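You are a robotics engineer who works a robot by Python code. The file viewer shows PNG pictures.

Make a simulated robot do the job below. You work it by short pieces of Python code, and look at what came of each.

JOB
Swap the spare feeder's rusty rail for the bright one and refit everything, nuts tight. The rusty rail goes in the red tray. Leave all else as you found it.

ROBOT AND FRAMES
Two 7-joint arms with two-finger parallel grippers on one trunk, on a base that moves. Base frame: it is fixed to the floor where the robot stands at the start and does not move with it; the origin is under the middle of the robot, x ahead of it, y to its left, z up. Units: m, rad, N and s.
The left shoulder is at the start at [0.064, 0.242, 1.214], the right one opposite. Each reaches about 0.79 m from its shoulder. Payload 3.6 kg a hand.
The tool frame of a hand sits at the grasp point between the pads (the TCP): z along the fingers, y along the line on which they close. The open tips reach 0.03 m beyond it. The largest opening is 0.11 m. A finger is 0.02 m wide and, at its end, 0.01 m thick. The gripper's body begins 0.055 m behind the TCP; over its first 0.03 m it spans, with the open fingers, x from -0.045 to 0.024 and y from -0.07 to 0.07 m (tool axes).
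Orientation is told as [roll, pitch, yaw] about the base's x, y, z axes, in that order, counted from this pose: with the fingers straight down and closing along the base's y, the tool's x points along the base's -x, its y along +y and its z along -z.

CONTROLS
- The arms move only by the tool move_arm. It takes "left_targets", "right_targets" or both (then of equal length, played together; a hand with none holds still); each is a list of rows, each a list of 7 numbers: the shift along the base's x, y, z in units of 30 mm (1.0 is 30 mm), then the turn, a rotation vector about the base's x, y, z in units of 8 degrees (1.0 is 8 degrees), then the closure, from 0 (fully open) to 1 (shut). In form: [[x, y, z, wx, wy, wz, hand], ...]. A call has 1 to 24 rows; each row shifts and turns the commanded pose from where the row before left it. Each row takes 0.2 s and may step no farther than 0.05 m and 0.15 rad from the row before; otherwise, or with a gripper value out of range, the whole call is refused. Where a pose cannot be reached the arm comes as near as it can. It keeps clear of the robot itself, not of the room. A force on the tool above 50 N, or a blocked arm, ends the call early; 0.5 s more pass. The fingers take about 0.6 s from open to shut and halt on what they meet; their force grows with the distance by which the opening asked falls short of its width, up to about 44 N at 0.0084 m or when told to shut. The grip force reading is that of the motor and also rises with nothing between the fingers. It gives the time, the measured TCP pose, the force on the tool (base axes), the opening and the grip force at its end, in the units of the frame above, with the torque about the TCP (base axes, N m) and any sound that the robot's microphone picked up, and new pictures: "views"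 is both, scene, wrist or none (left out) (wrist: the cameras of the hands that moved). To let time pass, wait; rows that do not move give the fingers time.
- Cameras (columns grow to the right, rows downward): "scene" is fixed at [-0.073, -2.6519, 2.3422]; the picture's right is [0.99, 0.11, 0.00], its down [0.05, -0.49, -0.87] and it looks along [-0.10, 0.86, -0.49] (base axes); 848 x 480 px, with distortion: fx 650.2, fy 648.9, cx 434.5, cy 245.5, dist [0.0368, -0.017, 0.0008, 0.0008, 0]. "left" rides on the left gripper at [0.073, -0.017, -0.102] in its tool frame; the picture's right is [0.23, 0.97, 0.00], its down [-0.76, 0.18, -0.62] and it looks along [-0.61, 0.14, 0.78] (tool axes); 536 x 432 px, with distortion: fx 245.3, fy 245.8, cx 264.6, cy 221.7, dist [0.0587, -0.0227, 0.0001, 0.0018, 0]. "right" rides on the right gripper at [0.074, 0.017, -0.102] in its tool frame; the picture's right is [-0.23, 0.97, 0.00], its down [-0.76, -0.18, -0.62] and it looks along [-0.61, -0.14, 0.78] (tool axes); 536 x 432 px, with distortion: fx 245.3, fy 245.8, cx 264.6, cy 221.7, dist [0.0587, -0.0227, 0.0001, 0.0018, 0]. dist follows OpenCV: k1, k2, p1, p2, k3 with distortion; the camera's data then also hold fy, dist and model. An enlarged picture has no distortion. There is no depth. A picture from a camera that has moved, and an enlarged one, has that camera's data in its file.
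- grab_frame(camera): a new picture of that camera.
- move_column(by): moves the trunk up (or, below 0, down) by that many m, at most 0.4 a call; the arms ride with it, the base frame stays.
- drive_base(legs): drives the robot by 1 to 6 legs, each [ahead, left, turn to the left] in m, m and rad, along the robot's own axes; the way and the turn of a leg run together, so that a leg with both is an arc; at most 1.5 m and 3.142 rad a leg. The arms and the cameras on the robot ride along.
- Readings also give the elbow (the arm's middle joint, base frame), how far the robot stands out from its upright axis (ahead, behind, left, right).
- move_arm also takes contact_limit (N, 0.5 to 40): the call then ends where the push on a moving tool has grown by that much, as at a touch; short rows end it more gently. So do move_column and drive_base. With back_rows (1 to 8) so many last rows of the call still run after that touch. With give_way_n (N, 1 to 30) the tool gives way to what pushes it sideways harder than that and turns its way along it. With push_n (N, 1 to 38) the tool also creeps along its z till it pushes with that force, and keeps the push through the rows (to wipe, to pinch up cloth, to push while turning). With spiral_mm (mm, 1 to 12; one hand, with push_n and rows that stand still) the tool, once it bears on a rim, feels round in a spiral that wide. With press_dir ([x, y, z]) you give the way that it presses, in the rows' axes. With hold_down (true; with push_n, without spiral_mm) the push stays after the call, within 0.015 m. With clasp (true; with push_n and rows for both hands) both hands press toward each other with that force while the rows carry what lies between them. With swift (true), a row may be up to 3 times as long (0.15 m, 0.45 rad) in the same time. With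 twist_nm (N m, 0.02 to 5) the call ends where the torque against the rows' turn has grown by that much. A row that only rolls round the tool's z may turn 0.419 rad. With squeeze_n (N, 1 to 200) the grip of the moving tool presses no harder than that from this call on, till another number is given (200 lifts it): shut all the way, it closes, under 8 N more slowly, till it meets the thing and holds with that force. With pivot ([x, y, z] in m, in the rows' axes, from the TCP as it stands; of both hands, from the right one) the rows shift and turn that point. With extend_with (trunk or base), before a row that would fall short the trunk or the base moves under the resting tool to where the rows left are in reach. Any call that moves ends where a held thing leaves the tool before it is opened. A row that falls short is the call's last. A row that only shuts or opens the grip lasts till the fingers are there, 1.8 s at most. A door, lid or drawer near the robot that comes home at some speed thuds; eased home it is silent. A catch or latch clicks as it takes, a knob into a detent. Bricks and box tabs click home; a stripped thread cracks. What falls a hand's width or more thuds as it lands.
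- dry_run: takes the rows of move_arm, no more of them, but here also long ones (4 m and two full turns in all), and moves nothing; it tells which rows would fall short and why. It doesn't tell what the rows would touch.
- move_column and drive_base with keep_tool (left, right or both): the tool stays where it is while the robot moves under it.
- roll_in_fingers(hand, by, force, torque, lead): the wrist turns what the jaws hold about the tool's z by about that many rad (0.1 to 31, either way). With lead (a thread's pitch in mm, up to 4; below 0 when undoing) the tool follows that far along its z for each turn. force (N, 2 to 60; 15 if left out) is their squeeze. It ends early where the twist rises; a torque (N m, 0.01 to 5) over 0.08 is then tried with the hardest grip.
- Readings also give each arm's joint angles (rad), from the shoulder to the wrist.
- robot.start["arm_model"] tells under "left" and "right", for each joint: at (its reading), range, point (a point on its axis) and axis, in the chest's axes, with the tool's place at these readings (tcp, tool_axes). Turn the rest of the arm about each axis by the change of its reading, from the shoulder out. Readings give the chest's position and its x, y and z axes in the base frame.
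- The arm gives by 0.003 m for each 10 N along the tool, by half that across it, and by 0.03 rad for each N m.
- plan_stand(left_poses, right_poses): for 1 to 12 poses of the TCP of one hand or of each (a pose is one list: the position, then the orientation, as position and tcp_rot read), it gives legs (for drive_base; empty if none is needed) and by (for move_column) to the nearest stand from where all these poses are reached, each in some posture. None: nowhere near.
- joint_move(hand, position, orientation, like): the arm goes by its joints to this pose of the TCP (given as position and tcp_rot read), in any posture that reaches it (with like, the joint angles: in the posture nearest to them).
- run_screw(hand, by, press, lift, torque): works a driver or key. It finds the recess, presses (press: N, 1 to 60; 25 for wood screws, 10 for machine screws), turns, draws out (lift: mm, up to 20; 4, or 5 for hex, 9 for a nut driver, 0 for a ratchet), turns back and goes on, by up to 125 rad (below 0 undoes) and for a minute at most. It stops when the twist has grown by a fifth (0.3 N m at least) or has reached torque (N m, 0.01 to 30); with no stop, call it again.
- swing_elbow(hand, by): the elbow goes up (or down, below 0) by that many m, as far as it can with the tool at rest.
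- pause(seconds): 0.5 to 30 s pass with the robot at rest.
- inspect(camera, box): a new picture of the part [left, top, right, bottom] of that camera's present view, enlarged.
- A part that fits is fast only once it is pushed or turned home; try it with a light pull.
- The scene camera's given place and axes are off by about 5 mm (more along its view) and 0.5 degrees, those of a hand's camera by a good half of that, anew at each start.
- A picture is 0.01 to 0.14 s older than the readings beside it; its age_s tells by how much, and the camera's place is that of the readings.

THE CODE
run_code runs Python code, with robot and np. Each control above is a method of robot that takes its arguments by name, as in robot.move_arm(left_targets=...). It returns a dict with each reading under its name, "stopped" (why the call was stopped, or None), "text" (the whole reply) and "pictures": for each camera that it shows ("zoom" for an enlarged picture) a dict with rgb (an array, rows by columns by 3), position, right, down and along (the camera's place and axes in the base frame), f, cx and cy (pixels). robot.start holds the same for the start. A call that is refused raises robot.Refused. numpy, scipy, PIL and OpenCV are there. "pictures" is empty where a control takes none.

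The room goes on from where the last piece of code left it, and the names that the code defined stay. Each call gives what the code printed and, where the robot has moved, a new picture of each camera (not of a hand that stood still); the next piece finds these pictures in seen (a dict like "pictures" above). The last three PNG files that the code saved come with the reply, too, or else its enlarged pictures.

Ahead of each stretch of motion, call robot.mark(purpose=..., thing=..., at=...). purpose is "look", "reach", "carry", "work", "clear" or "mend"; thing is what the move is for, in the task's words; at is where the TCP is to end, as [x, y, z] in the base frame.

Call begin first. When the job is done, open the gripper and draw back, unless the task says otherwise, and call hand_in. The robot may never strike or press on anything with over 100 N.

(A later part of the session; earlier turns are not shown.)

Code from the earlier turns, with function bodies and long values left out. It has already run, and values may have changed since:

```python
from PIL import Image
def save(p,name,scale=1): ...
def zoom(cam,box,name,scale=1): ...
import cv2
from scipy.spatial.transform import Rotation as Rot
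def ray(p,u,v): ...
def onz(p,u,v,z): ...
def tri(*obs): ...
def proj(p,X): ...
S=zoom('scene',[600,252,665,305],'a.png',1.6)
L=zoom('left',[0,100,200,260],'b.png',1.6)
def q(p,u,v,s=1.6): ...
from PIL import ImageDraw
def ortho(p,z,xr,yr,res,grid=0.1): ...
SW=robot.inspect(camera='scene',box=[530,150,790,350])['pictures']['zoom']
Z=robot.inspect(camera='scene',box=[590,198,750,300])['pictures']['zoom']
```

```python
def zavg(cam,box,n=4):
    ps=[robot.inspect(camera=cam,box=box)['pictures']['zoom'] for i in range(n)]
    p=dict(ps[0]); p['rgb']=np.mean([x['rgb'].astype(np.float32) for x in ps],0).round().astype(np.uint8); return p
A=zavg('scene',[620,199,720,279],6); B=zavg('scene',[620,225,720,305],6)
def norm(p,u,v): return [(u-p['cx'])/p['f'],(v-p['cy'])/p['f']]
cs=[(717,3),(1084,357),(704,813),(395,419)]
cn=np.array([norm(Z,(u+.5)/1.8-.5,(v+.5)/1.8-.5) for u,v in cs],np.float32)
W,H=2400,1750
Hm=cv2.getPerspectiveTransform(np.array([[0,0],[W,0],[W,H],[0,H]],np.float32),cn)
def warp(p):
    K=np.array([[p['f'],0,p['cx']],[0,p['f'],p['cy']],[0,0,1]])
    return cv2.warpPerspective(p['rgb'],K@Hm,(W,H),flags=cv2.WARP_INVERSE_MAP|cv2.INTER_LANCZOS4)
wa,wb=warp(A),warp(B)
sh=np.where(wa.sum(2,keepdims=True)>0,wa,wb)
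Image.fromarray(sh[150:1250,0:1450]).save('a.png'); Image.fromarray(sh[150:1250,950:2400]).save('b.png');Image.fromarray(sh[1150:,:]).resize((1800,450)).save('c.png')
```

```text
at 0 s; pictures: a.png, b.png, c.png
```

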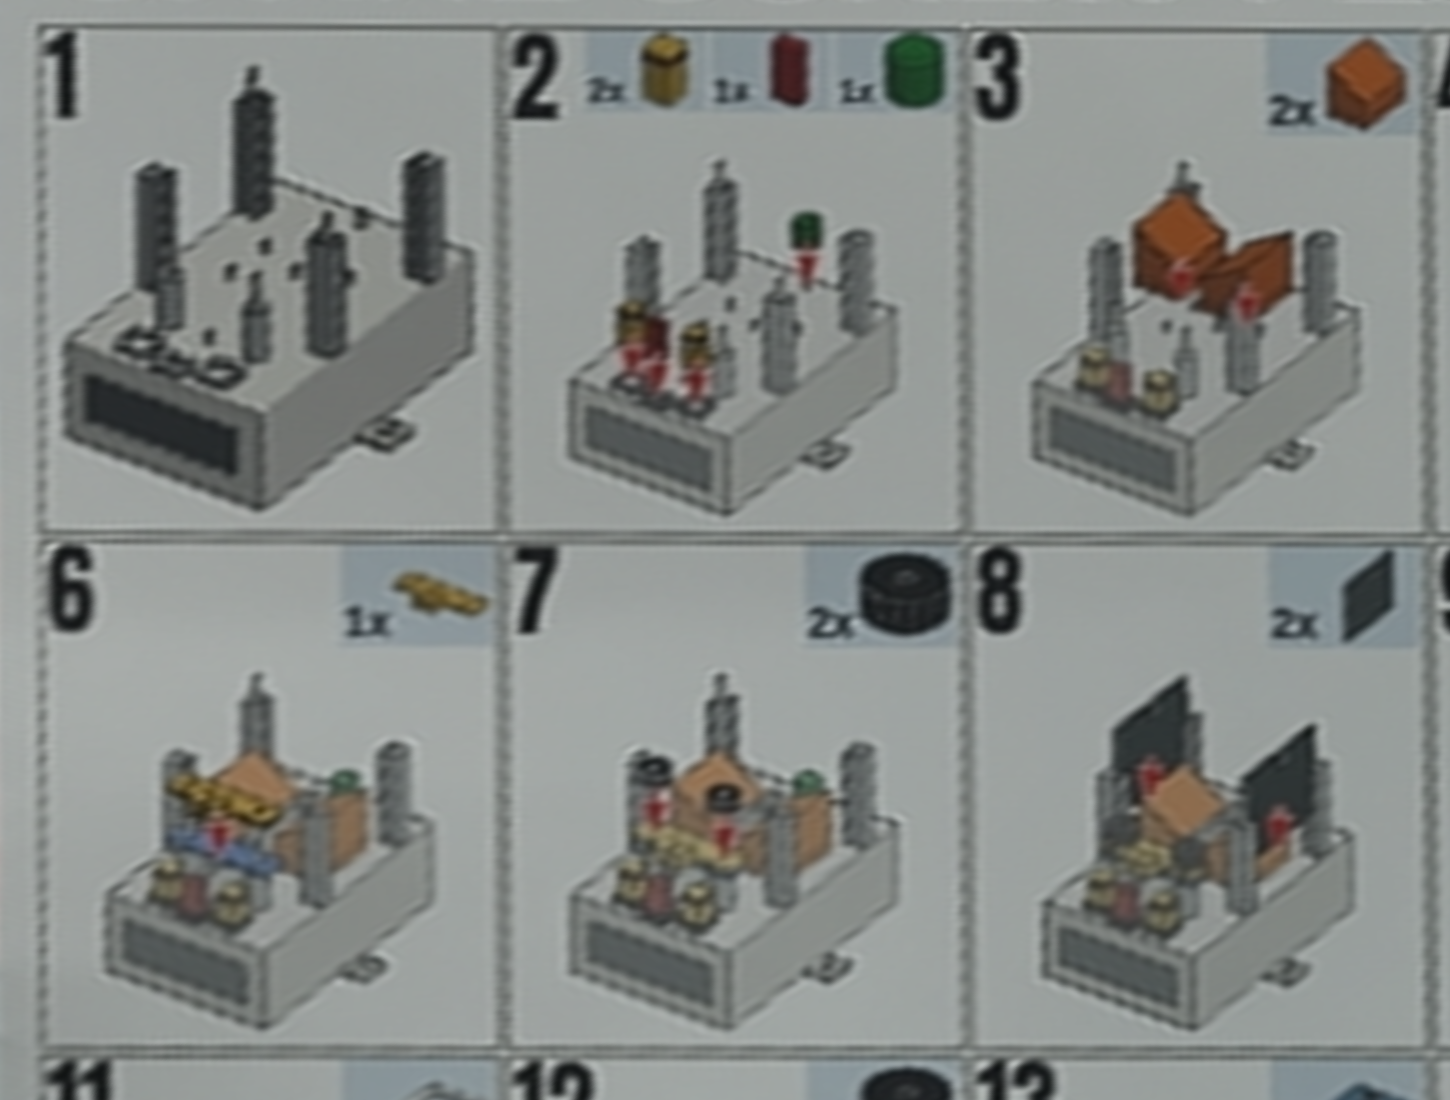

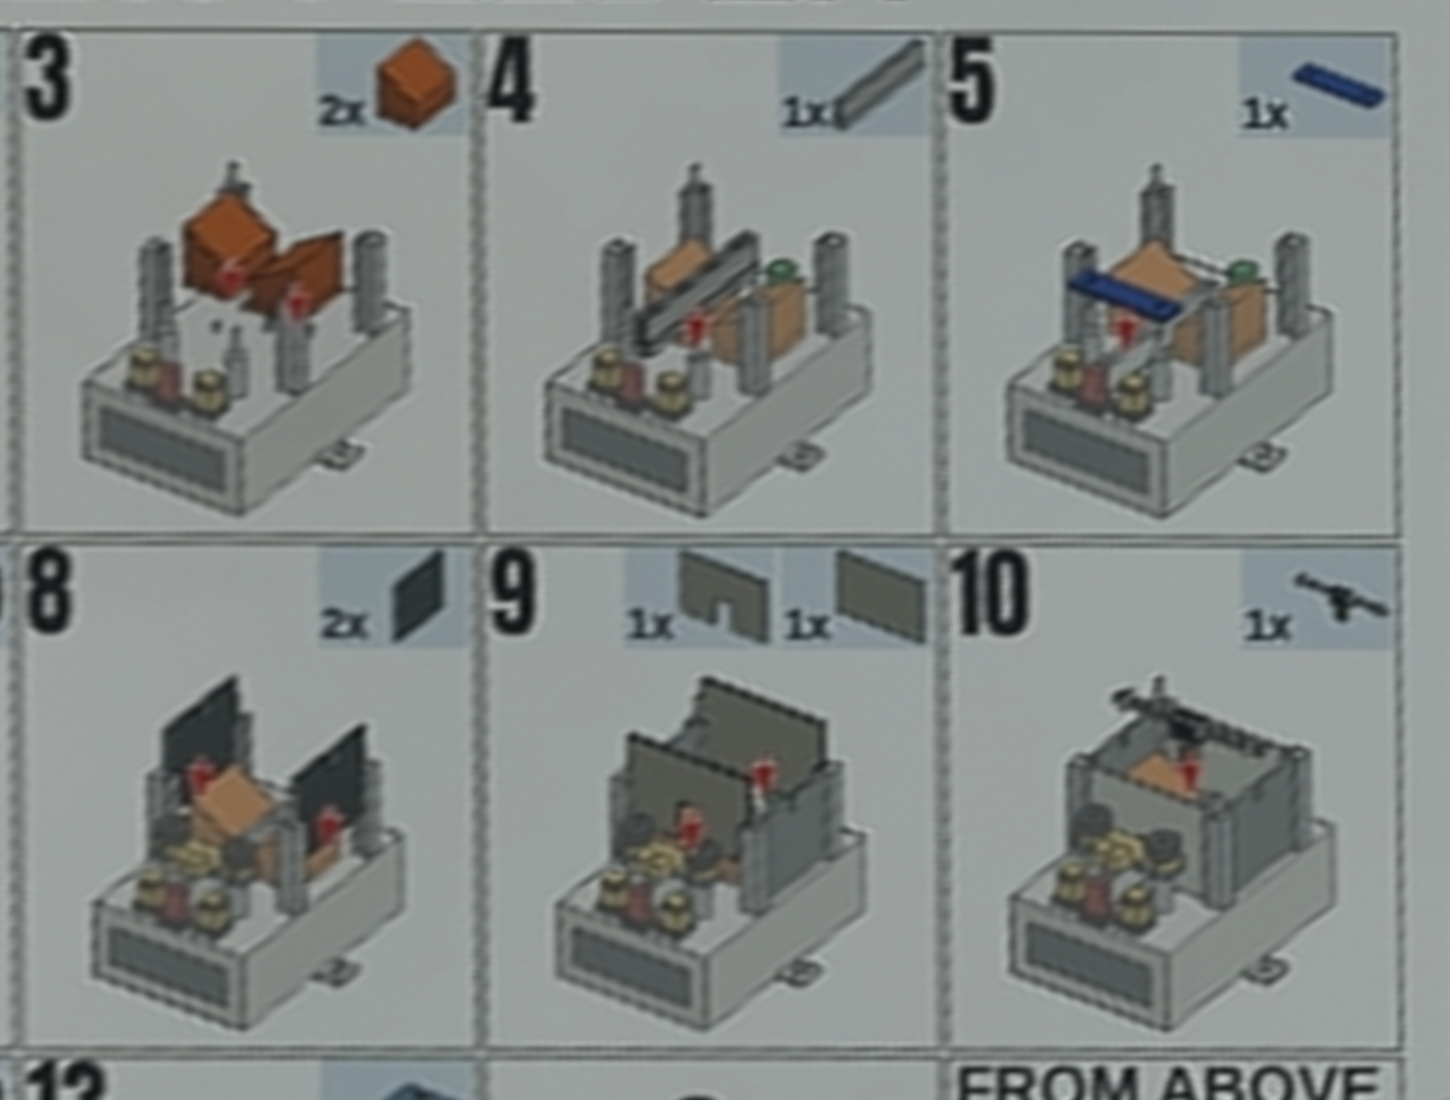

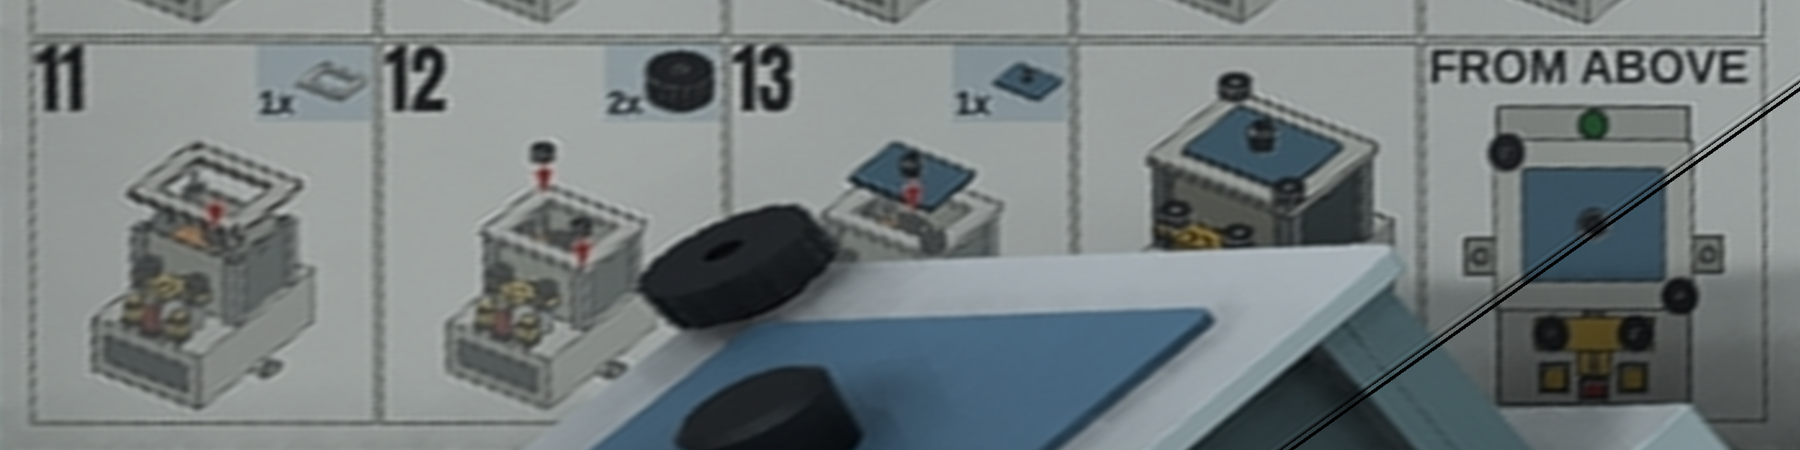

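```python
Bz=zoom('scene',[420,290,720,460],'a.png',1.6)
G=zoom('scene',[550,225,610,310],'b.png',1.6)
sc=robot.start['pictures']['scene']
for n,uv in dict(leg=(559,355),wheelR=(517,412),wheelB=(460,388)).items(): print(n,onz(sc,*uv,0))
z=zoom('right',[40,120,480,340],'c.png',2.4)
```

```text
leg [0.3048 0.2903 0.    ]
wheelR [ 0.0703 -0.1859  0.    ]
wheelB [-0.2271 -0.0427  0.    ]
at 0 s; pictures: a.png, b.png, c.png
```

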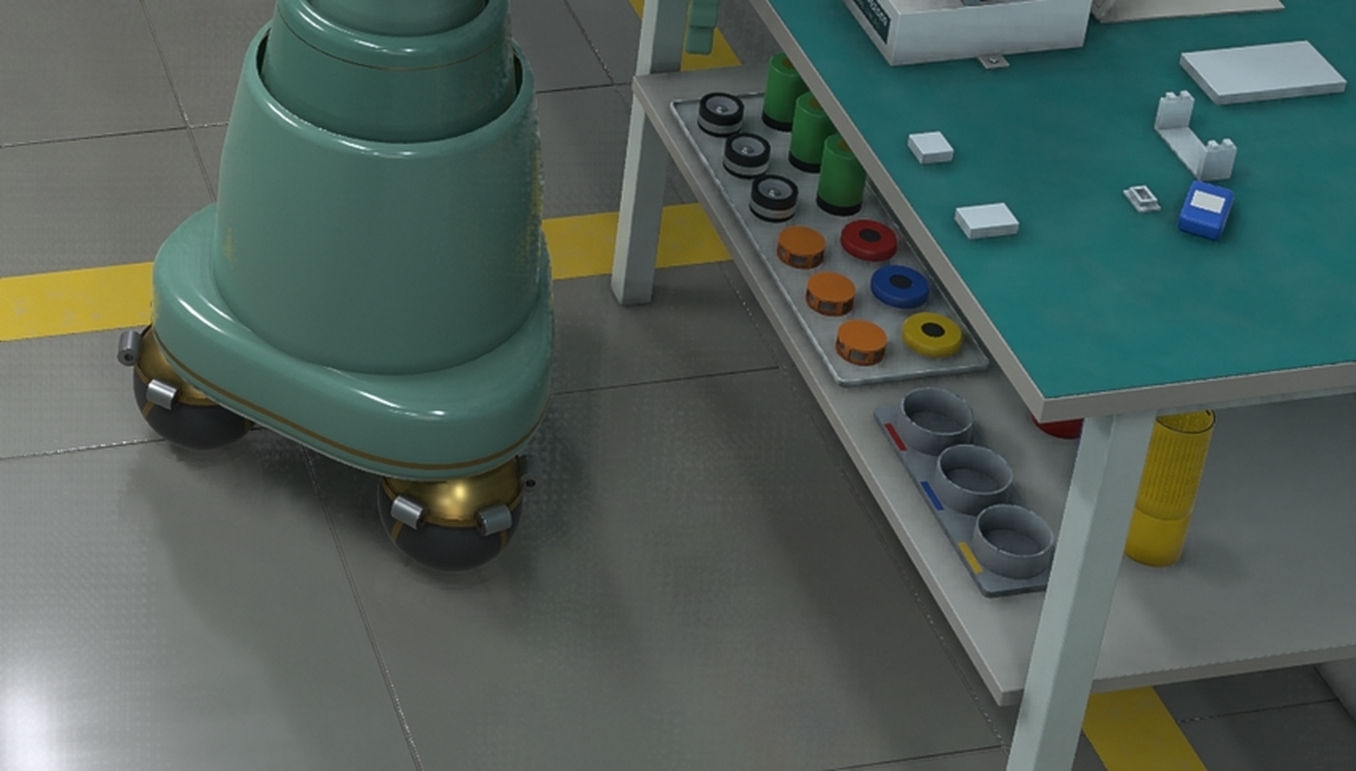

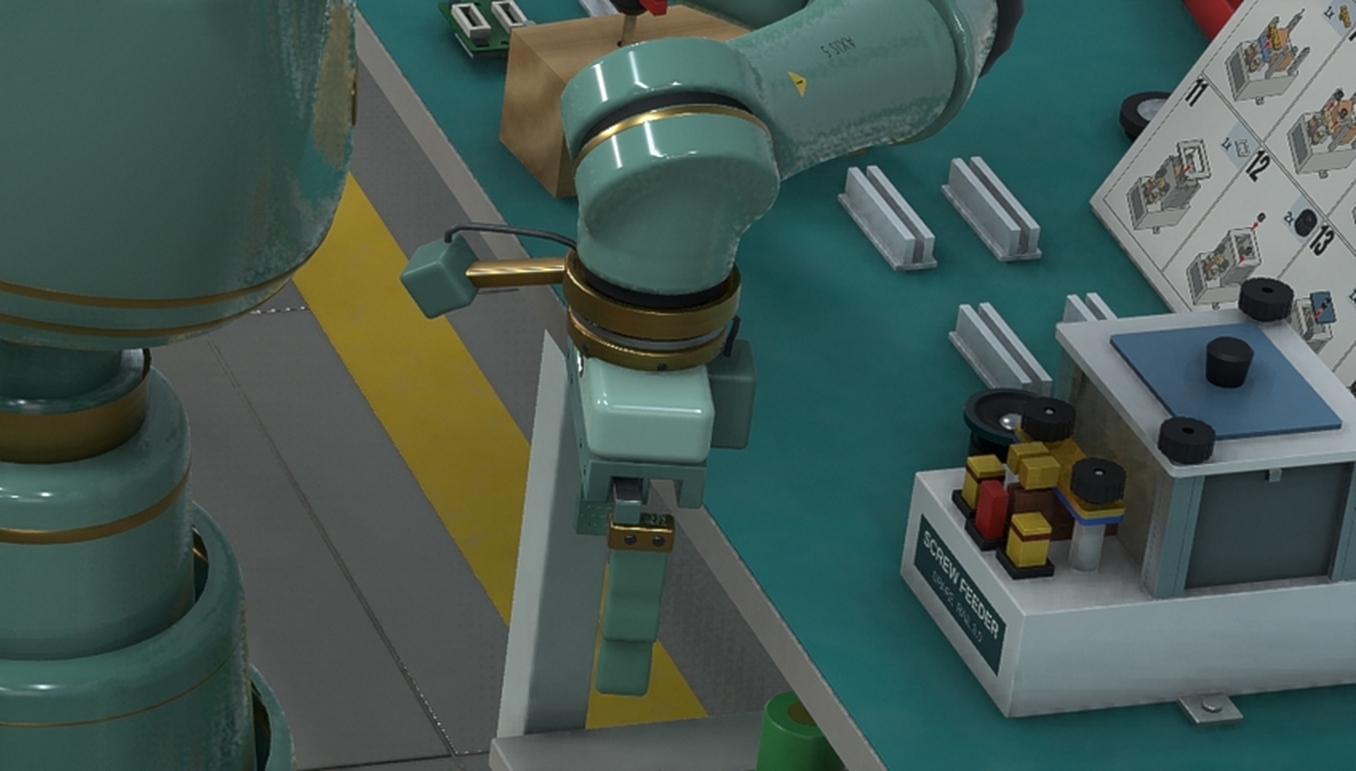

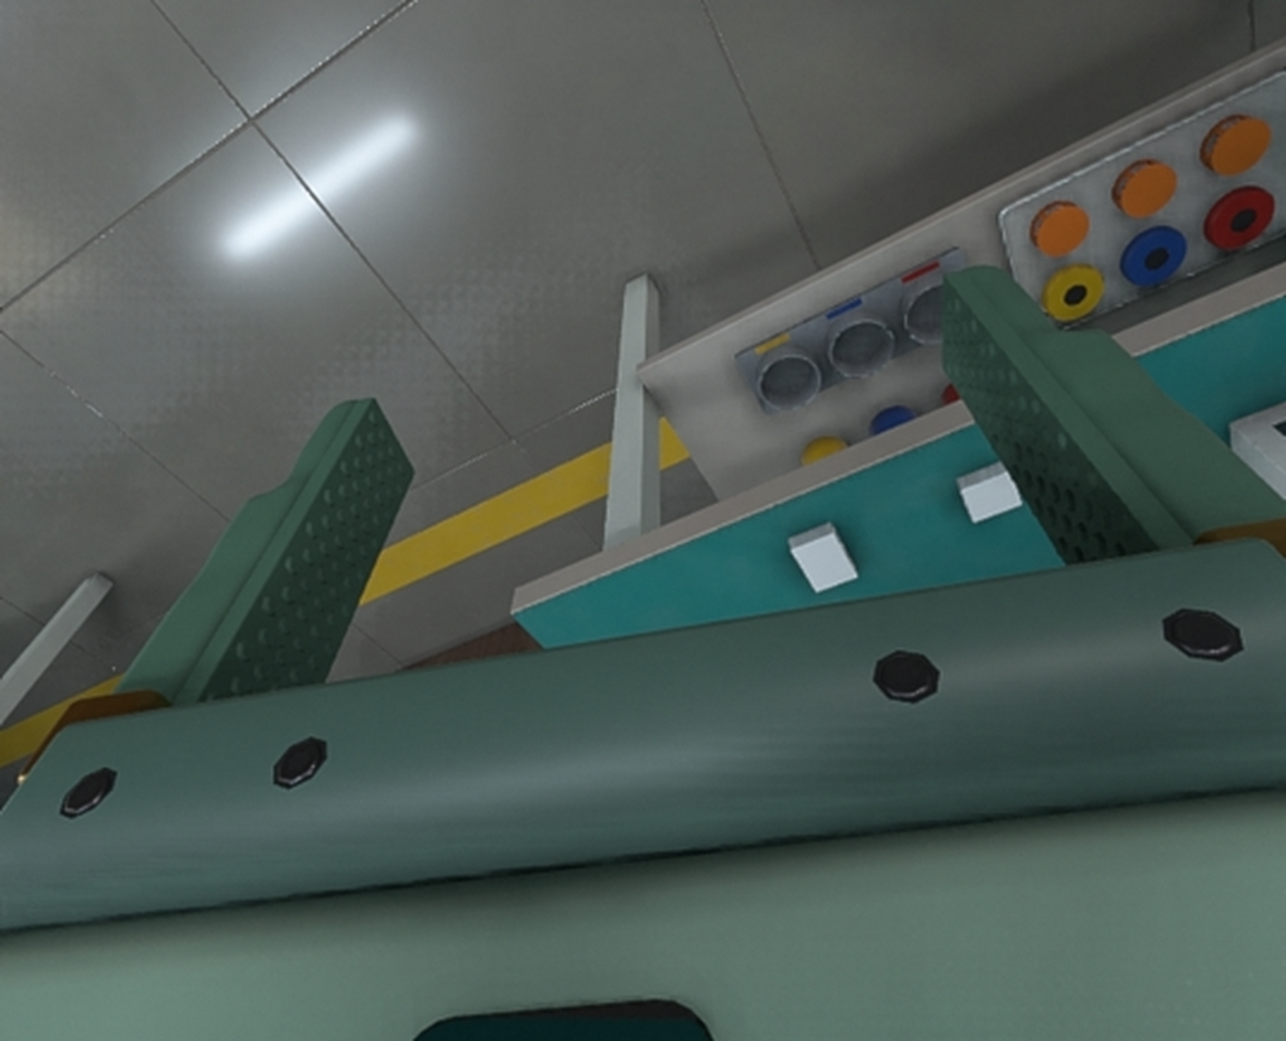

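```python
TH=np.radians(15.7)
def Rz(a): return Rot.from_euler('z',a).as_matrix()
R0=np.diag([-1.,1,-1])
def Rof(rpy): return Rot.from_euler('xyz',rpy).as_matrix()@R0
def rpyof(R): return Rot.from_matrix(R@R0).as_euler('xyz')
def W(u,v,z): return Rz(TH)@np.array([u,v,z],float)
def Bn(p): return Rz(-TH)@np.array(p,float)
def RB(yaw=0,pitch=0,roll=0): return Rz(TH)@Rof(np.radians([roll,pitch,yaw]))
last=dict(robot.start)
def cur(h): return np.array(last[h+'_position'],float),Rof(last[h+'_tcp_rot'])
def row(p0,Ra,p1,Rb,g): return [*((p1-p0)/0.03),*(Rot.from_matrix(Rb@Ra.T).as_rotvec()/np.radians(8)),g]
def test(stand,h,poses):
    p,R=cur(h);rows=[]
    for (u,v,z,yaw) in poses:
        p1=np.array([u-stand[0],v-stand[1],z]);R1=Rof([0,0,np.radians(yaw)])
        rows.append(row(p,R,p1,R1,0));p,R=p1,R1
    return robot.dry_run(**{h+'_targets':rows})['text']
st=(0.07,-0.21)
print(test(st,'right',[(0.49,-0.315,0.98,0),(0.535,-0.26,0.91,0),(0.688,-0.44,0.9,0),(0.688,-0.44,0.78,0),(0.578,-0.534,0.81,0),(0.346,-0.51,0.78,0),(0.348,-0.615,0.78,0)]))
print(test(st,'right',[(0.49,-0.315,0.98,90),(0.44,-0.315,0.88,90),(0.688,-0.44,0.9,90),(0.688,-0.44,0.78,90),(0.578,-0.534,0.81,90),(0.346,-0.51,0.78,90),(0.348,-0.615,0.78,90)]))
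print(test(st,'left',[(0.44,-0.315,0.98,-90),(0.44,-0.315,0.88,-90),(0.517,-0.08,0.9,-90),(0.517,-0.08,0.83,-90),(0.45,-0.315,0.85,0)]))
print(test((0.07,0.25),'left',[(0.8,0.49,0.9,0),(0.8,0.49,0.79,0)]))
print(robot.plan_stand(left_poses=[[*W(0.8,0.49,0.79),0,0,0.1],[*W(0.8,0.29,0.79),0,0,0.1]])['text'])
```

```text
right hand would fall short: row 1, 2, 3, 4, 6 (row 1: joint 2, 3 at its end (1 is at the shoulder); short by 0.228 m and 0.0 rad; another posture of the arm reaches the last pose; with extend_with the robot looks for a place from which the rows are in reach)
right hand would fall short: row 1, 2, 3, 4, 6 (row 1: joint 2, 3 at its end (1 is at the shoulder); short by 0.228 m and 0.733 rad; another posture of the arm reaches the last pose; with extend_with the robot looks for a place from which the rows are in reach)
every row is in reach
left hand would fall short: row 1, 2 (row 1: the arm is stretched; short by 0.086 m and 0.0 rad; the last pose is in reach with the trunk moved by -0.3 m; with extend_with the robot looks for a place from which the rows are in reach)
legs: [[0.0, 0.3, 0.0], [0.0, 0.0, -0.262]]
by: -0.2
at 0 s; pictures: scene
```

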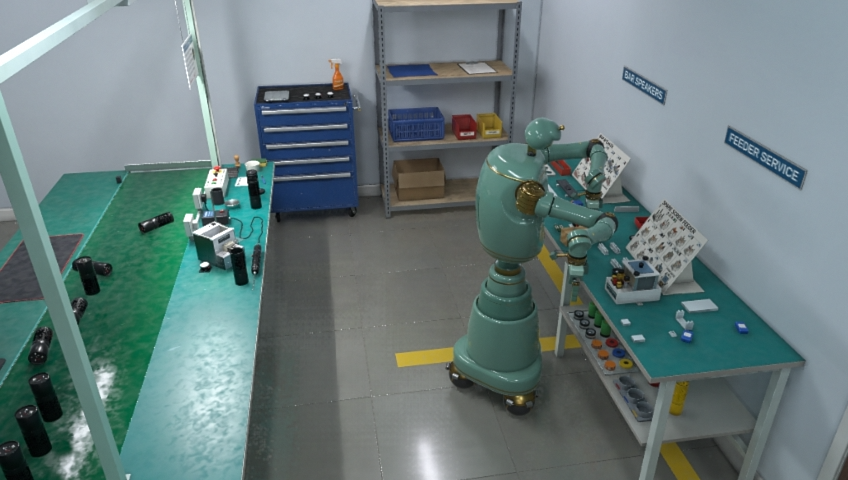

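```python
from scipy.optimize import least_squares
AM=robot.start['arm_model']
def fk(h,qv,full=False):
    m=AM[h];R=np.eye(3);t=np.zeros(3);pts=[]
    for i in range(7):
        a=np.array(m['axis'][i]);a=a/np.linalg.norm(a);p=np.array(m['point'][i])
        pts.append(R@p+t)
        Ri=Rot.from_rotvec(a*(qv[i]-m['at'][i])).as_matrix()
        t=t+R@(p-Ri@p);R=R@Ri
    P=R@np.array(m['tcp'])+t;RT=R@np.array(m['tool_axes']).T
    return (P,RT,np.array(pts)) if full else (P,RT)
CH0=np.array(robot.start['chest position']);CA0=np.array(robot.start['chest axes']).T
def ik(h,p,R,q0,ch=CH0,ca=CA0,w=0.003):
    pc=ca.T@(p-ch);Rc=ca.T@R;rg=np.array(AM[h]['range'])
    def f(qv):
        P,RT=fk(h,qv);return np.r_[P-pc,0.2*Rot.from_matrix(RT@Rc.T).as_rotvec(),w*(qv-q0)]
    s=least_squares(f,np.clip(q0,rg[:,0]+.03,rg[:,1]-.03),bounds=(rg[:,0]+.02,rg[:,1]-.02))
    return s.x,np.linalg.norm(s.fun[:6]),ca@fk(h,s.x,True)[2][3]+ch
rng=np.random.default_rng(0);rg=np.array(AM['right']['range'])
p=np.array([0.49-st[0],-0.315-st[1],0.95]);sol=[]
for i in range(24):
    qv,e,el=ik('right',p,Rof([0,0,0]),rng.uniform(rg[:,0],rg[:,1]),w=0.0005)
    if e<0.002: print(qv.round(2),round(e,4),el.round(2))
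print('now',robot.start['right_joint angles'])
```

```text
[ 1.63  0.55 -1.73  1.94 -2.21  1.69 -2.25] 0.0 [ 0.34 -0.38  1.19]
[ 2.04  0.39 -2.24  1.94 -1.73  1.14 -2.05] 0.0 [ 0.35 -0.34  1.3 ]
[ 2.27  0.15 -2.55  1.94 -1.31  0.75 -2.08] 0.0 [ 0.34 -0.27  1.36]
[ 1.48  0.56 -1.56  1.94  1.96 -1.87  1.98] 0.0 [ 0.34 -0.38  1.16]
[ 1.6   0.56 -1.71  1.94  1.96 -1.72  1.93] 0.0 [ 0.34 -0.38  1.18]
[ 0.93  0.38 -0.89  1.94  2.24 -2.84  2.43] 0.0 [ 0.29 -0.34  1.02]
now [1.487, 0.11, 1.478, 2.073, 0.915, 2.211, 0.195]
at 0 s; pictures: none, as the robot has not moved
```

```python
poses=[(0.49,-0.315,0.98,0),(0.535,-0.26,0.91,0),(0.535,-0.26,0.91,-90),(0.44,-0.365,0.91,-90),(0.44,-0.365,0.91,0),(0.688,-0.44,0.9,0),(0.688,-0.44,0.78,0),(0.688,-0.44,0.78,-90),(0.578,-0.534,0.81,-90),(0.578,-0.534,0.81,0),(0.346,-0.51,0.9,0),(0.346,-0.51,0.78,0),(0.348,-0.615,0.78,0),(0.348,-0.615,0.78,-90),(0.44,-0.315,0.98,-90),(0.517,-0.08,0.83,-90)]
for st in [(0.07,-0.45),(0.07,-0.55),(0.09,-0.5)]:
    print(st,test(st,'left',poses[:8]),'\n   ',test(st,'left',poses[8:]))
    qv=np.array(robot.start['left_joint angles'])
    for (u,v,z,yaw) in poses:
        qv,e,el=ik('left',np.array([u-st[0],v-st[1],z]),Rof([0,0,np.radians(yaw)]),qv,w=0.001)
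        if st==(0.07,-0.55): print((u,v,z,yaw),qv.round(2),round(e,3),el.round(2))
```

```text
(0.07, -0.45) left hand would fall short: row 6, 7, 8 (row 6: the arm is stretched; short by 0.011 m and 0.0 rad; the last pose is in reach with the trunk moved by -0.15 m; with extend_with the robot looks for a place from which the rows are in reach) 
    every row is in reach
(0.07, -0.55) left hand would fall short: row 7, 8 (row 7: the arm is stretched; short by 0.035 m and 0.0 rad; the last pose is in reach with the trunk moved by -0.1 m; with extend_with the robot looks for a place from which the rows are in reach) 
    left hand would fall short: row 3 (row 3: the arm would meet the robot's body; short by 0.01 m and 0.0 rad; another posture of the arm reaches the last pose; with extend_with the robot looks for a place from which the rows are in reach)
(0.49, -0.315, 0.98, 0) [ 1.64  0.95 -1.66  2.07  2.03 -1.77  1.67] 0.0 [0.27 0.48 1.2 ]
(0.535, -0.26, 0.91, 0) [ 1.48  0.97 -1.65  1.8   1.87 -1.61  1.34] 0.0 [0.26 0.48 1.17]
(0.535, -0.26, 0.91, -90) [ 1.38  0.97 -1.53  1.8   1.86 -1.69 -0.21] 0.0 [0.26 0.48 1.15]
(0.44, -0.365, 0.91, -90) [ 1.39  0.85 -1.63  2.18  1.78 -1.75  0.32] 0.0 [0.28 0.46 1.14]
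(0.44, -0.365, 0.91, 0) [ 1.47  0.84 -1.72  2.18  1.77 -1.67  1.88] 0.0 [0.29 0.46 1.16]
(0.688, -0.44, 0.9, 0) [ 1.46  0.11 -1.53  0.72  1.92 -1.69  1.12] 0.0 [0.37 0.25 1.14]
(0.688, -0.44, 0.78, 0) [ 1.28 -0.12 -1.61  0.19  1.84 -1.33  0.72] 0.012 [0.34 0.18 1.09]
(0.688, -0.44, 0.78, -90) [ 1.28 -0.12 -1.61  0.19  1.84 -1.33 -0.85] 0.012 [0.34 0.18 1.09]
(0.578, -0.534, 0.81, -90) [ 1.37  0.08 -1.8   1.1   1.79 -1.43 -0.07] 0.0 [0.36 0.24 1.11]
(0.578, -0.534, 0.81, 0) [ 1.45  0.06 -1.95  1.1   1.89 -1.31  1.47] 0.0 [0.37 0.23 1.13]
(0.346, -0.51, 0.9, 0) [ 1.71  0.22 -2.05  2.23  1.68 -1.41  2.46] 0.0 [0.37 0.29 1.2 ]
(0.346, -0.51, 0.78, 0) [ 1.41  0.19 -2.18  1.97  1.37 -1.31  2.37] 0.0 [0.36 0.28 1.11]
(0.348, -0.615, 0.78, 0) [ 1.36 -0.11 -2.09  1.67  1.54 -1.36  2.34] 0.0 [0.35 0.18 1.1 ]
(0.348, -0.615, 0.78, -90) [ 1.37 -0.12 -2.11  1.67  1.54 -1.34  0.77] 0.0 [0.35 0.18 1.1 ]
(0.44, -0.315, 0.98, -90) [ 1.88  1.   -1.94  2.26  1.98 -1.6   0.15] 0.0 [0.25 0.49 1.24]
(0.517, -0.08, 0.83, -90) [ 1.5   1.17 -1.96  1.47  1.87 -1.18 -0.93] 0.0 [0.21 0.52 1.18]
(0.09, -0.5) left hand would fall short: row 7, 8 (row 7: the arm is stretched; short by 0.02 m and 0.0 rad; the last pose is in reach with the trunk moved by -0.1 m; with extend_with the robot looks for a place from which the rows are in reach) 
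    left hand would fall short: row 3, 4 (row 3: the arm would meet the robot's body; short by 0.028 m and 0.0 rad; another posture of the arm reaches the last pose; with extend_with the robot looks for a place from which the rows are in reach)
at 0 s; pictures: scene
```

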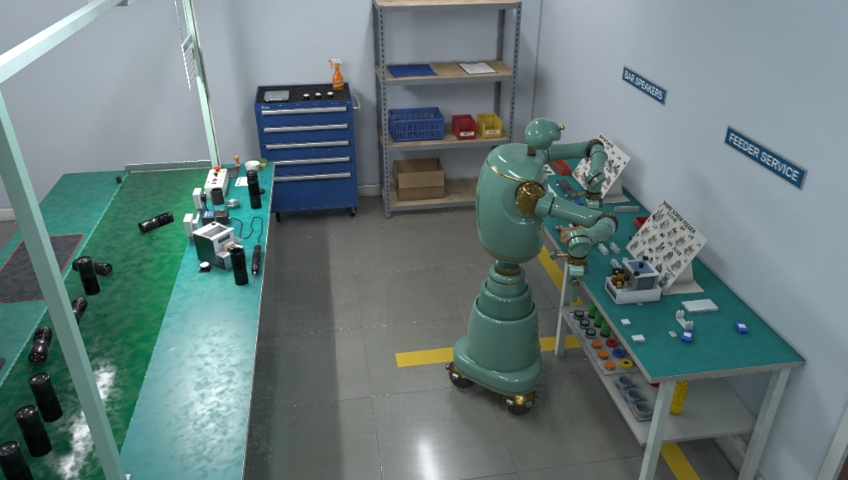

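```python
import time,pickle
V={}
def snap(name,cam='left',box=(0,0,536,324),k=4):
    tw,th=536/k,432/k
    nx=int(np.ceil((box[2]-box[0])/(tw*0.94)));ny=int(np.ceil((box[3]-box[1])/(th*0.94)))
    xs=np.linspace(box[0],box[2]-tw,nx) if nx>1 else [box[0]];ys=np.linspace(box[1],box[3]-th,ny) if ny>1 else [box[1]]
    F=245.3*k;cx=(264.6-box[0])*k;cy=(221.7-box[1])*k
    Wd,Hd=int((box[2]-box[0])*k),int((box[3]-box[1])*k)
    acc=np.zeros((Hd,Wd,3),np.float32);wt=np.zeros((Hd,Wd),np.float32)
    for y in ys:
        for x in xs:
            r=robot.inspect(camera=cam,box=[int(round(x)),int(round(y)),int(round(x+tw)),int(round(y+th))]);p=r['pictures']['zoom']
            s_=F/p['f'];M=np.array([[s_,0,cx-s_*p['cx']],[0,s_,cy-s_*p['cy']]])
            h_,w_=p['rgb'].shape[:2]
            m=np.minimum(np.minimum(np.arange(h_),np.arange(h_)[::-1])[:,None],np.minimum(np.arange(w_),np.arange(w_)[::-1])[None,:]).clip(0,12).astype(np.float32)
            mw=cv2.warpAffine(m,M,(Wd,Hd));acc+=cv2.warpAffine(p['rgb'],M,(Wd,Hd),flags=cv2.INTER_CUBIC,borderMode=cv2.BORDER_REPLICATE)*mw[...,None];wt+=mw
    out={a:np.array(p[a],float) for a in ('position','right','down','along')}
    out.update(f=F,cx=cx,cy=cy,rgb=(acc/np.maximum(wt,1e-3)[...,None]).clip(0,255).astype(np.uint8))
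    out['tcp'],out['R']=cur(cam);out['width']=last[cam+'_width']
    V[name]=out;return out
def crop(p,box,name,s=2,grid=50):
    x0,y0,x1,y1=[int(b) for b in box]
    im=Image.fromarray(p['rgb']).crop((x0,y0,x1,y1)).resize((int((x1-x0)*s),int((y1-y0)*s)),Image.BICUBIC)
    d=ImageDraw.Draw(im)
    if grid:
        for g in range((x0//grid+1)*grid,x1,grid):
            X=(g-x0+.5)*s-.5;d.line([(X,0),(X,8)],fill=(255,255,0));d.text((X+2,8),str(g),fill=(255,255,0))
        for g in range((y0//grid+1)*grid,y1,grid):
            Y=(g-y0+.5)*s-.5;d.line([(0,Y),(8,Y)],fill=(255,255,0));d.text((10,Y-5),str(g),fill=(255,255,0))
    if name: im.save(name)
    return im
t=time.time();p=snap('start');print(time.time()-t,p['rgb'].shape);save(p,'a.png',0.75)
def show(r,h='left'):
    global last
    last={**last,**{k:v for k,v in r.items() if k!='pictures'}}
    p,R=cur(h);e=np.degrees(rpyof(Rz(-TH)@R))
    print('t',r.get('time'),'stop',r['stopped'],'uvz',Bn(p),'rpy',e.round(2),'F',Bn(last[h+'_ft_force']).round(1),'T',Bn(last[h+'_wrist_torque']).round(2),'w',last[h+'_width'],'g',last[h+'_grip_force'])
    ex=[l for l in r['text'].split('\n') if not any(l.startswith(k) for k in ('time','left_','right_','trunk travel','robot x','stands out','chest'))]
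    if any(ex): print('   ',' | '.join(ex))
def leg_to(u,v,head):
    x,y,h=last['robot x, y, heading'];d=Rz(-h)[:2,:2]@(W(u,v,0)[:2]-[x,y]);th=head-h
    if abs(th)<1e-6: return [*d,0]
    Vm=np.array([[np.sin(th),-(1-np.cos(th))],[1-np.cos(th),np.sin(th)]])/th
    return [*map(float,np.linalg.solve(Vm,d)),float(th)]
lg=leg_to(0.06,-0.41,TH);print(lg)
robot.mark(purpose='reach',thing='spare feeder',at=list(W(0.412,-0.40,1.02)))
r=robot.drive_base(legs=[lg]);show(r);print(r['text'])
p=snap('s1');save(p,'b.png',0.75)
```

```text
19.244125604629517 (1296, 2144, 3)
[0.11827934476516637, -0.40164862729799544, 0.27701669256310973]
t 2.9 stop None uvz [ 0.4162 -0.3882  1.0187] rpy [0.   0.17 1.72] F [ 0.3 -0.3  0.3] T [ 0.04 -0.01 -0.01] w 0.1101 g 0.2
time: 2.9
left_position: [0.5057, -0.2611, 1.0187]
left_tcp_rot: [0.0, 0.003, 0.304]
left_ft_force: [0.4, -0.2, 0.3]
left_wrist_torque: [0.04, 0.0, -0.01]
left_width: 0.1101
left_grip_force: 0.2
left_joint angles: [1.787, 0.274, -1.676, 2.033, 2.161, -1.759, 2.297]
left_elbow: [0.441, 0.0202, 1.2389]
right_position: [0.5631, -0.8368, 1.0165]
right_tcp_rot: [-0.001, 0.002, 0.303]
right_ft_force: [-0.2, -0.2, 0.8]
right_wrist_torque: [0.0, -0.01, -0.01]
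right_width: 0.1101
right_grip_force: 0.0
right_joint angles: [1.487, 0.11, 1.477, 2.073, 0.913, 2.211, 0.195]
right_elbow: [0.6162, -0.5565, 1.1516]
trunk travel left (down, up): [-0.329, 0.434]
robot x, y, heading: [0.1731, -0.3731, 0.303]
stands out: [0.438, 0.272, 0.356, 0.627]
chest position: [0.2192, -0.3637, 1.2148]
chest axes: [[0.9467, 0.2977, -0.1231], [-0.2999, 0.954, 0.0006], [0.1176, 0.0364, 0.9924]]
at 3 s; pictures: scene, right, left, a.png, b.png
```

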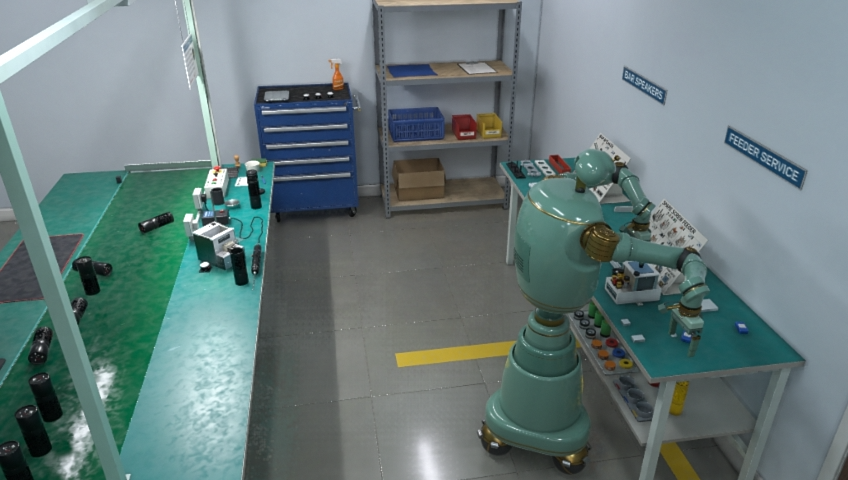

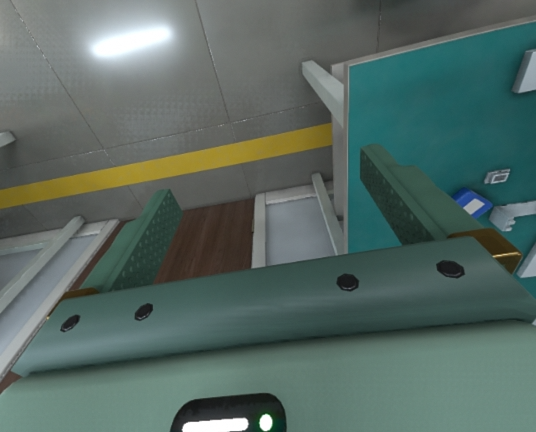

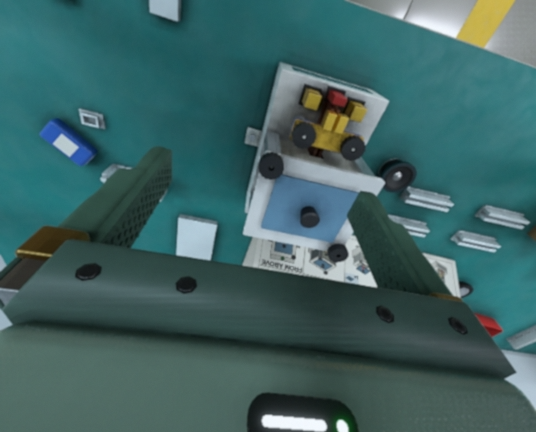

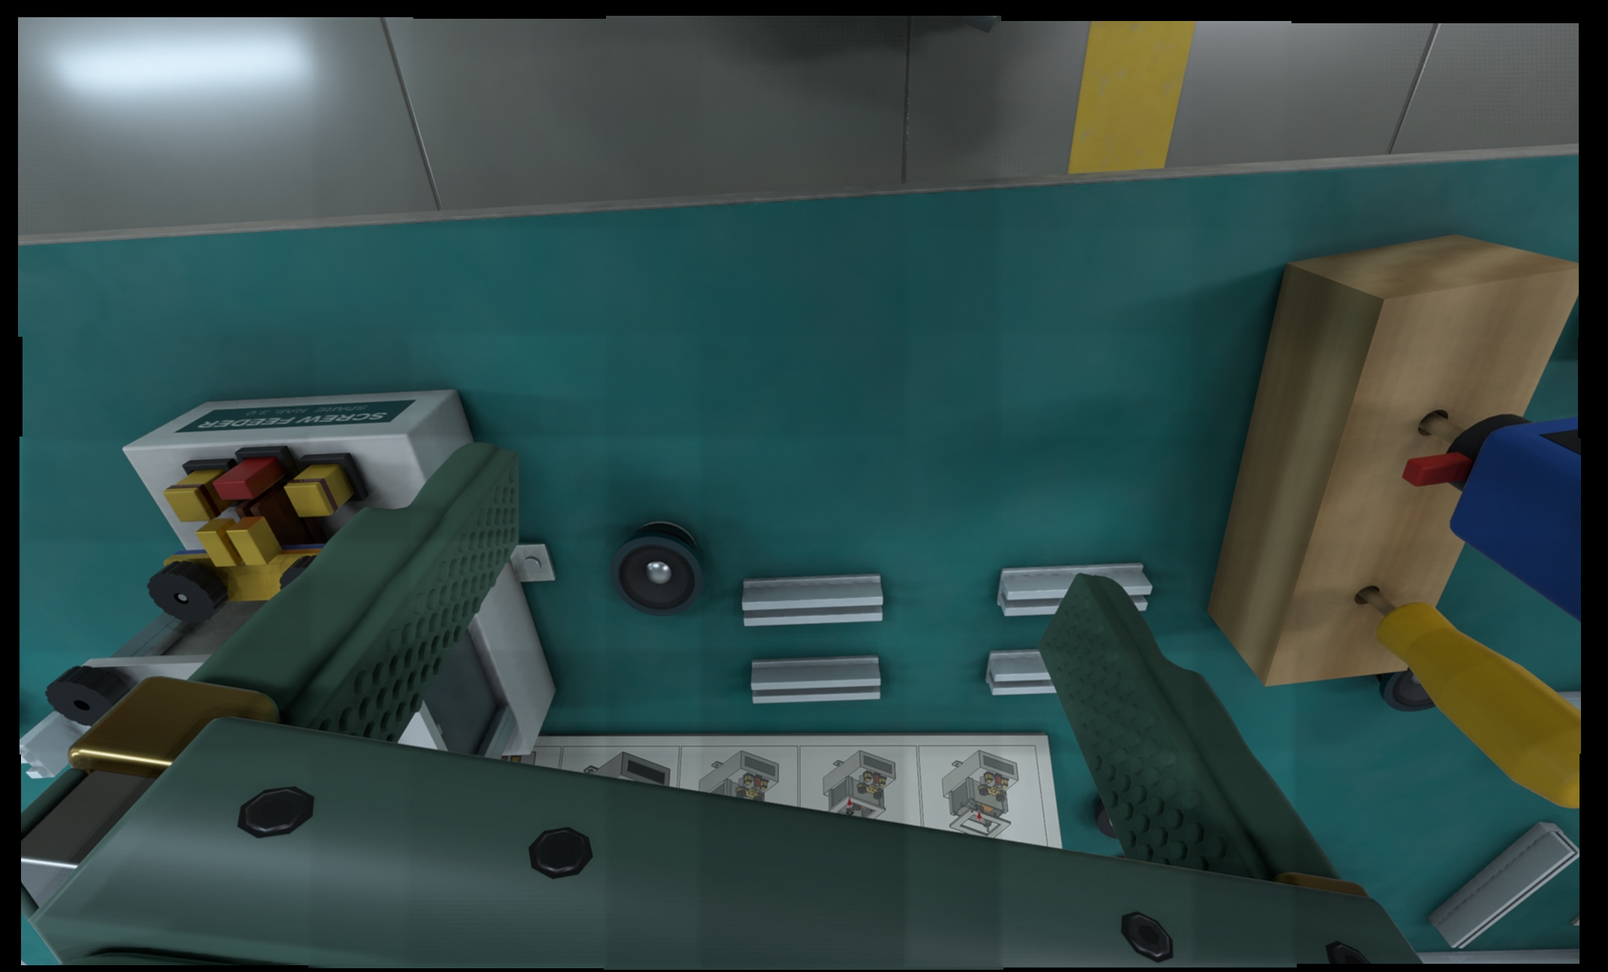

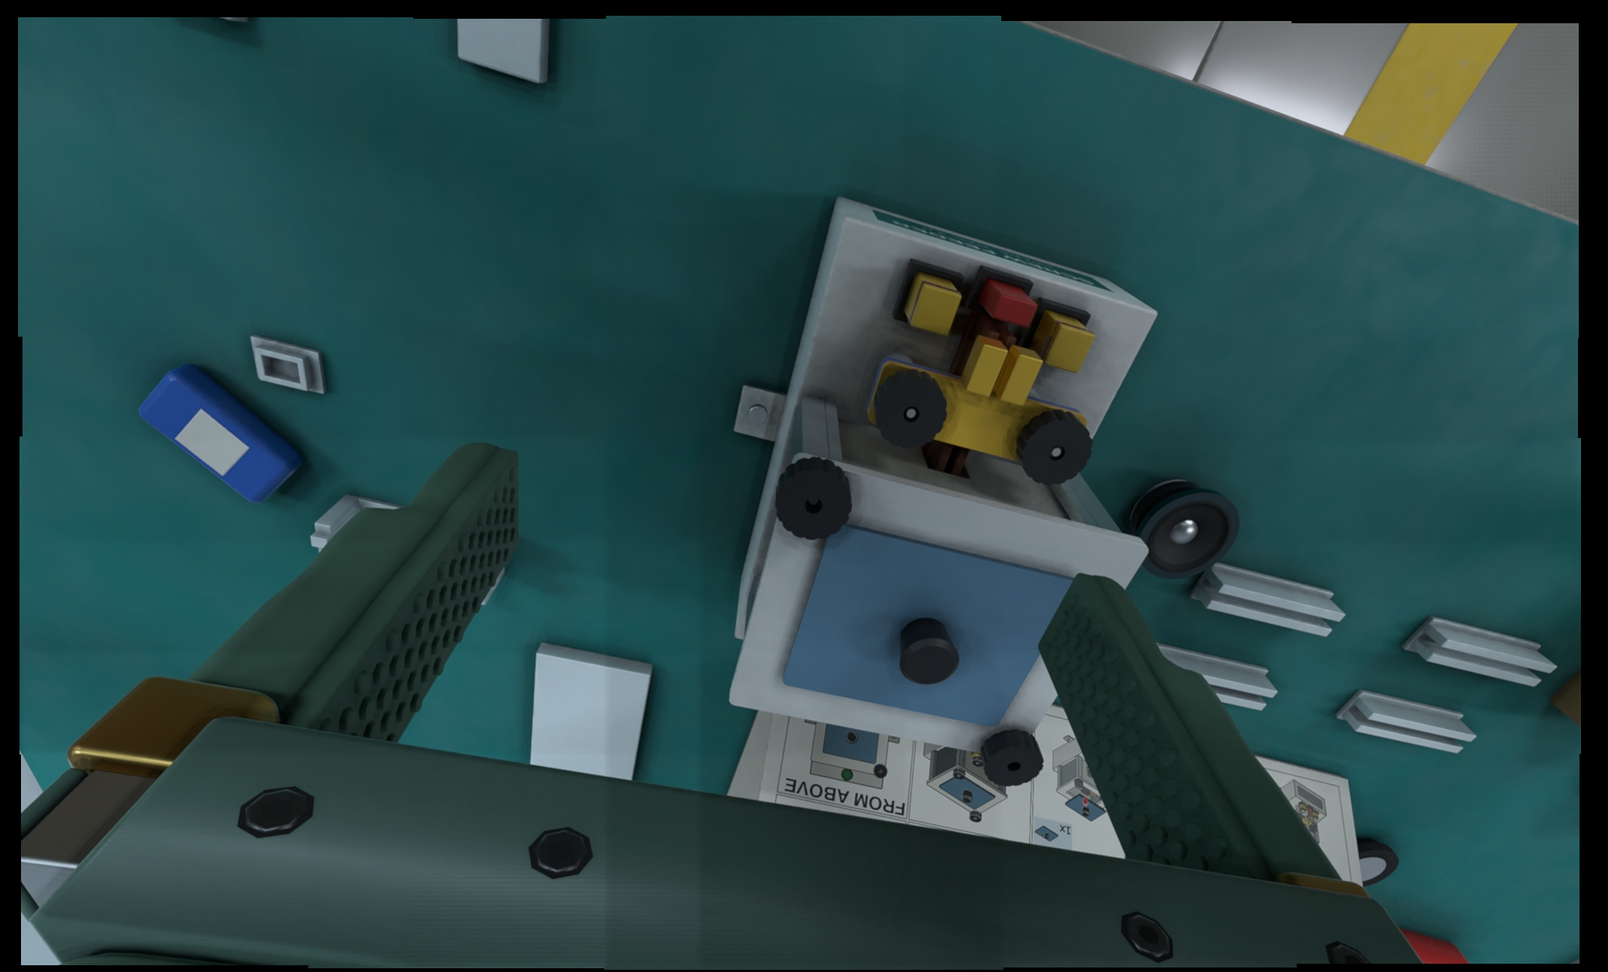

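```python
crop(V['s1'],(950,240,1570,1070),'a.png',1.6)
crop(V['start'],(20,480,780,1040),'b.png',2)
crop(V['s1'],(1480,620,2120,1050),'c.png',2.2)
```

```text
at 3 s; pictures: a.png, b.png, c.png
```

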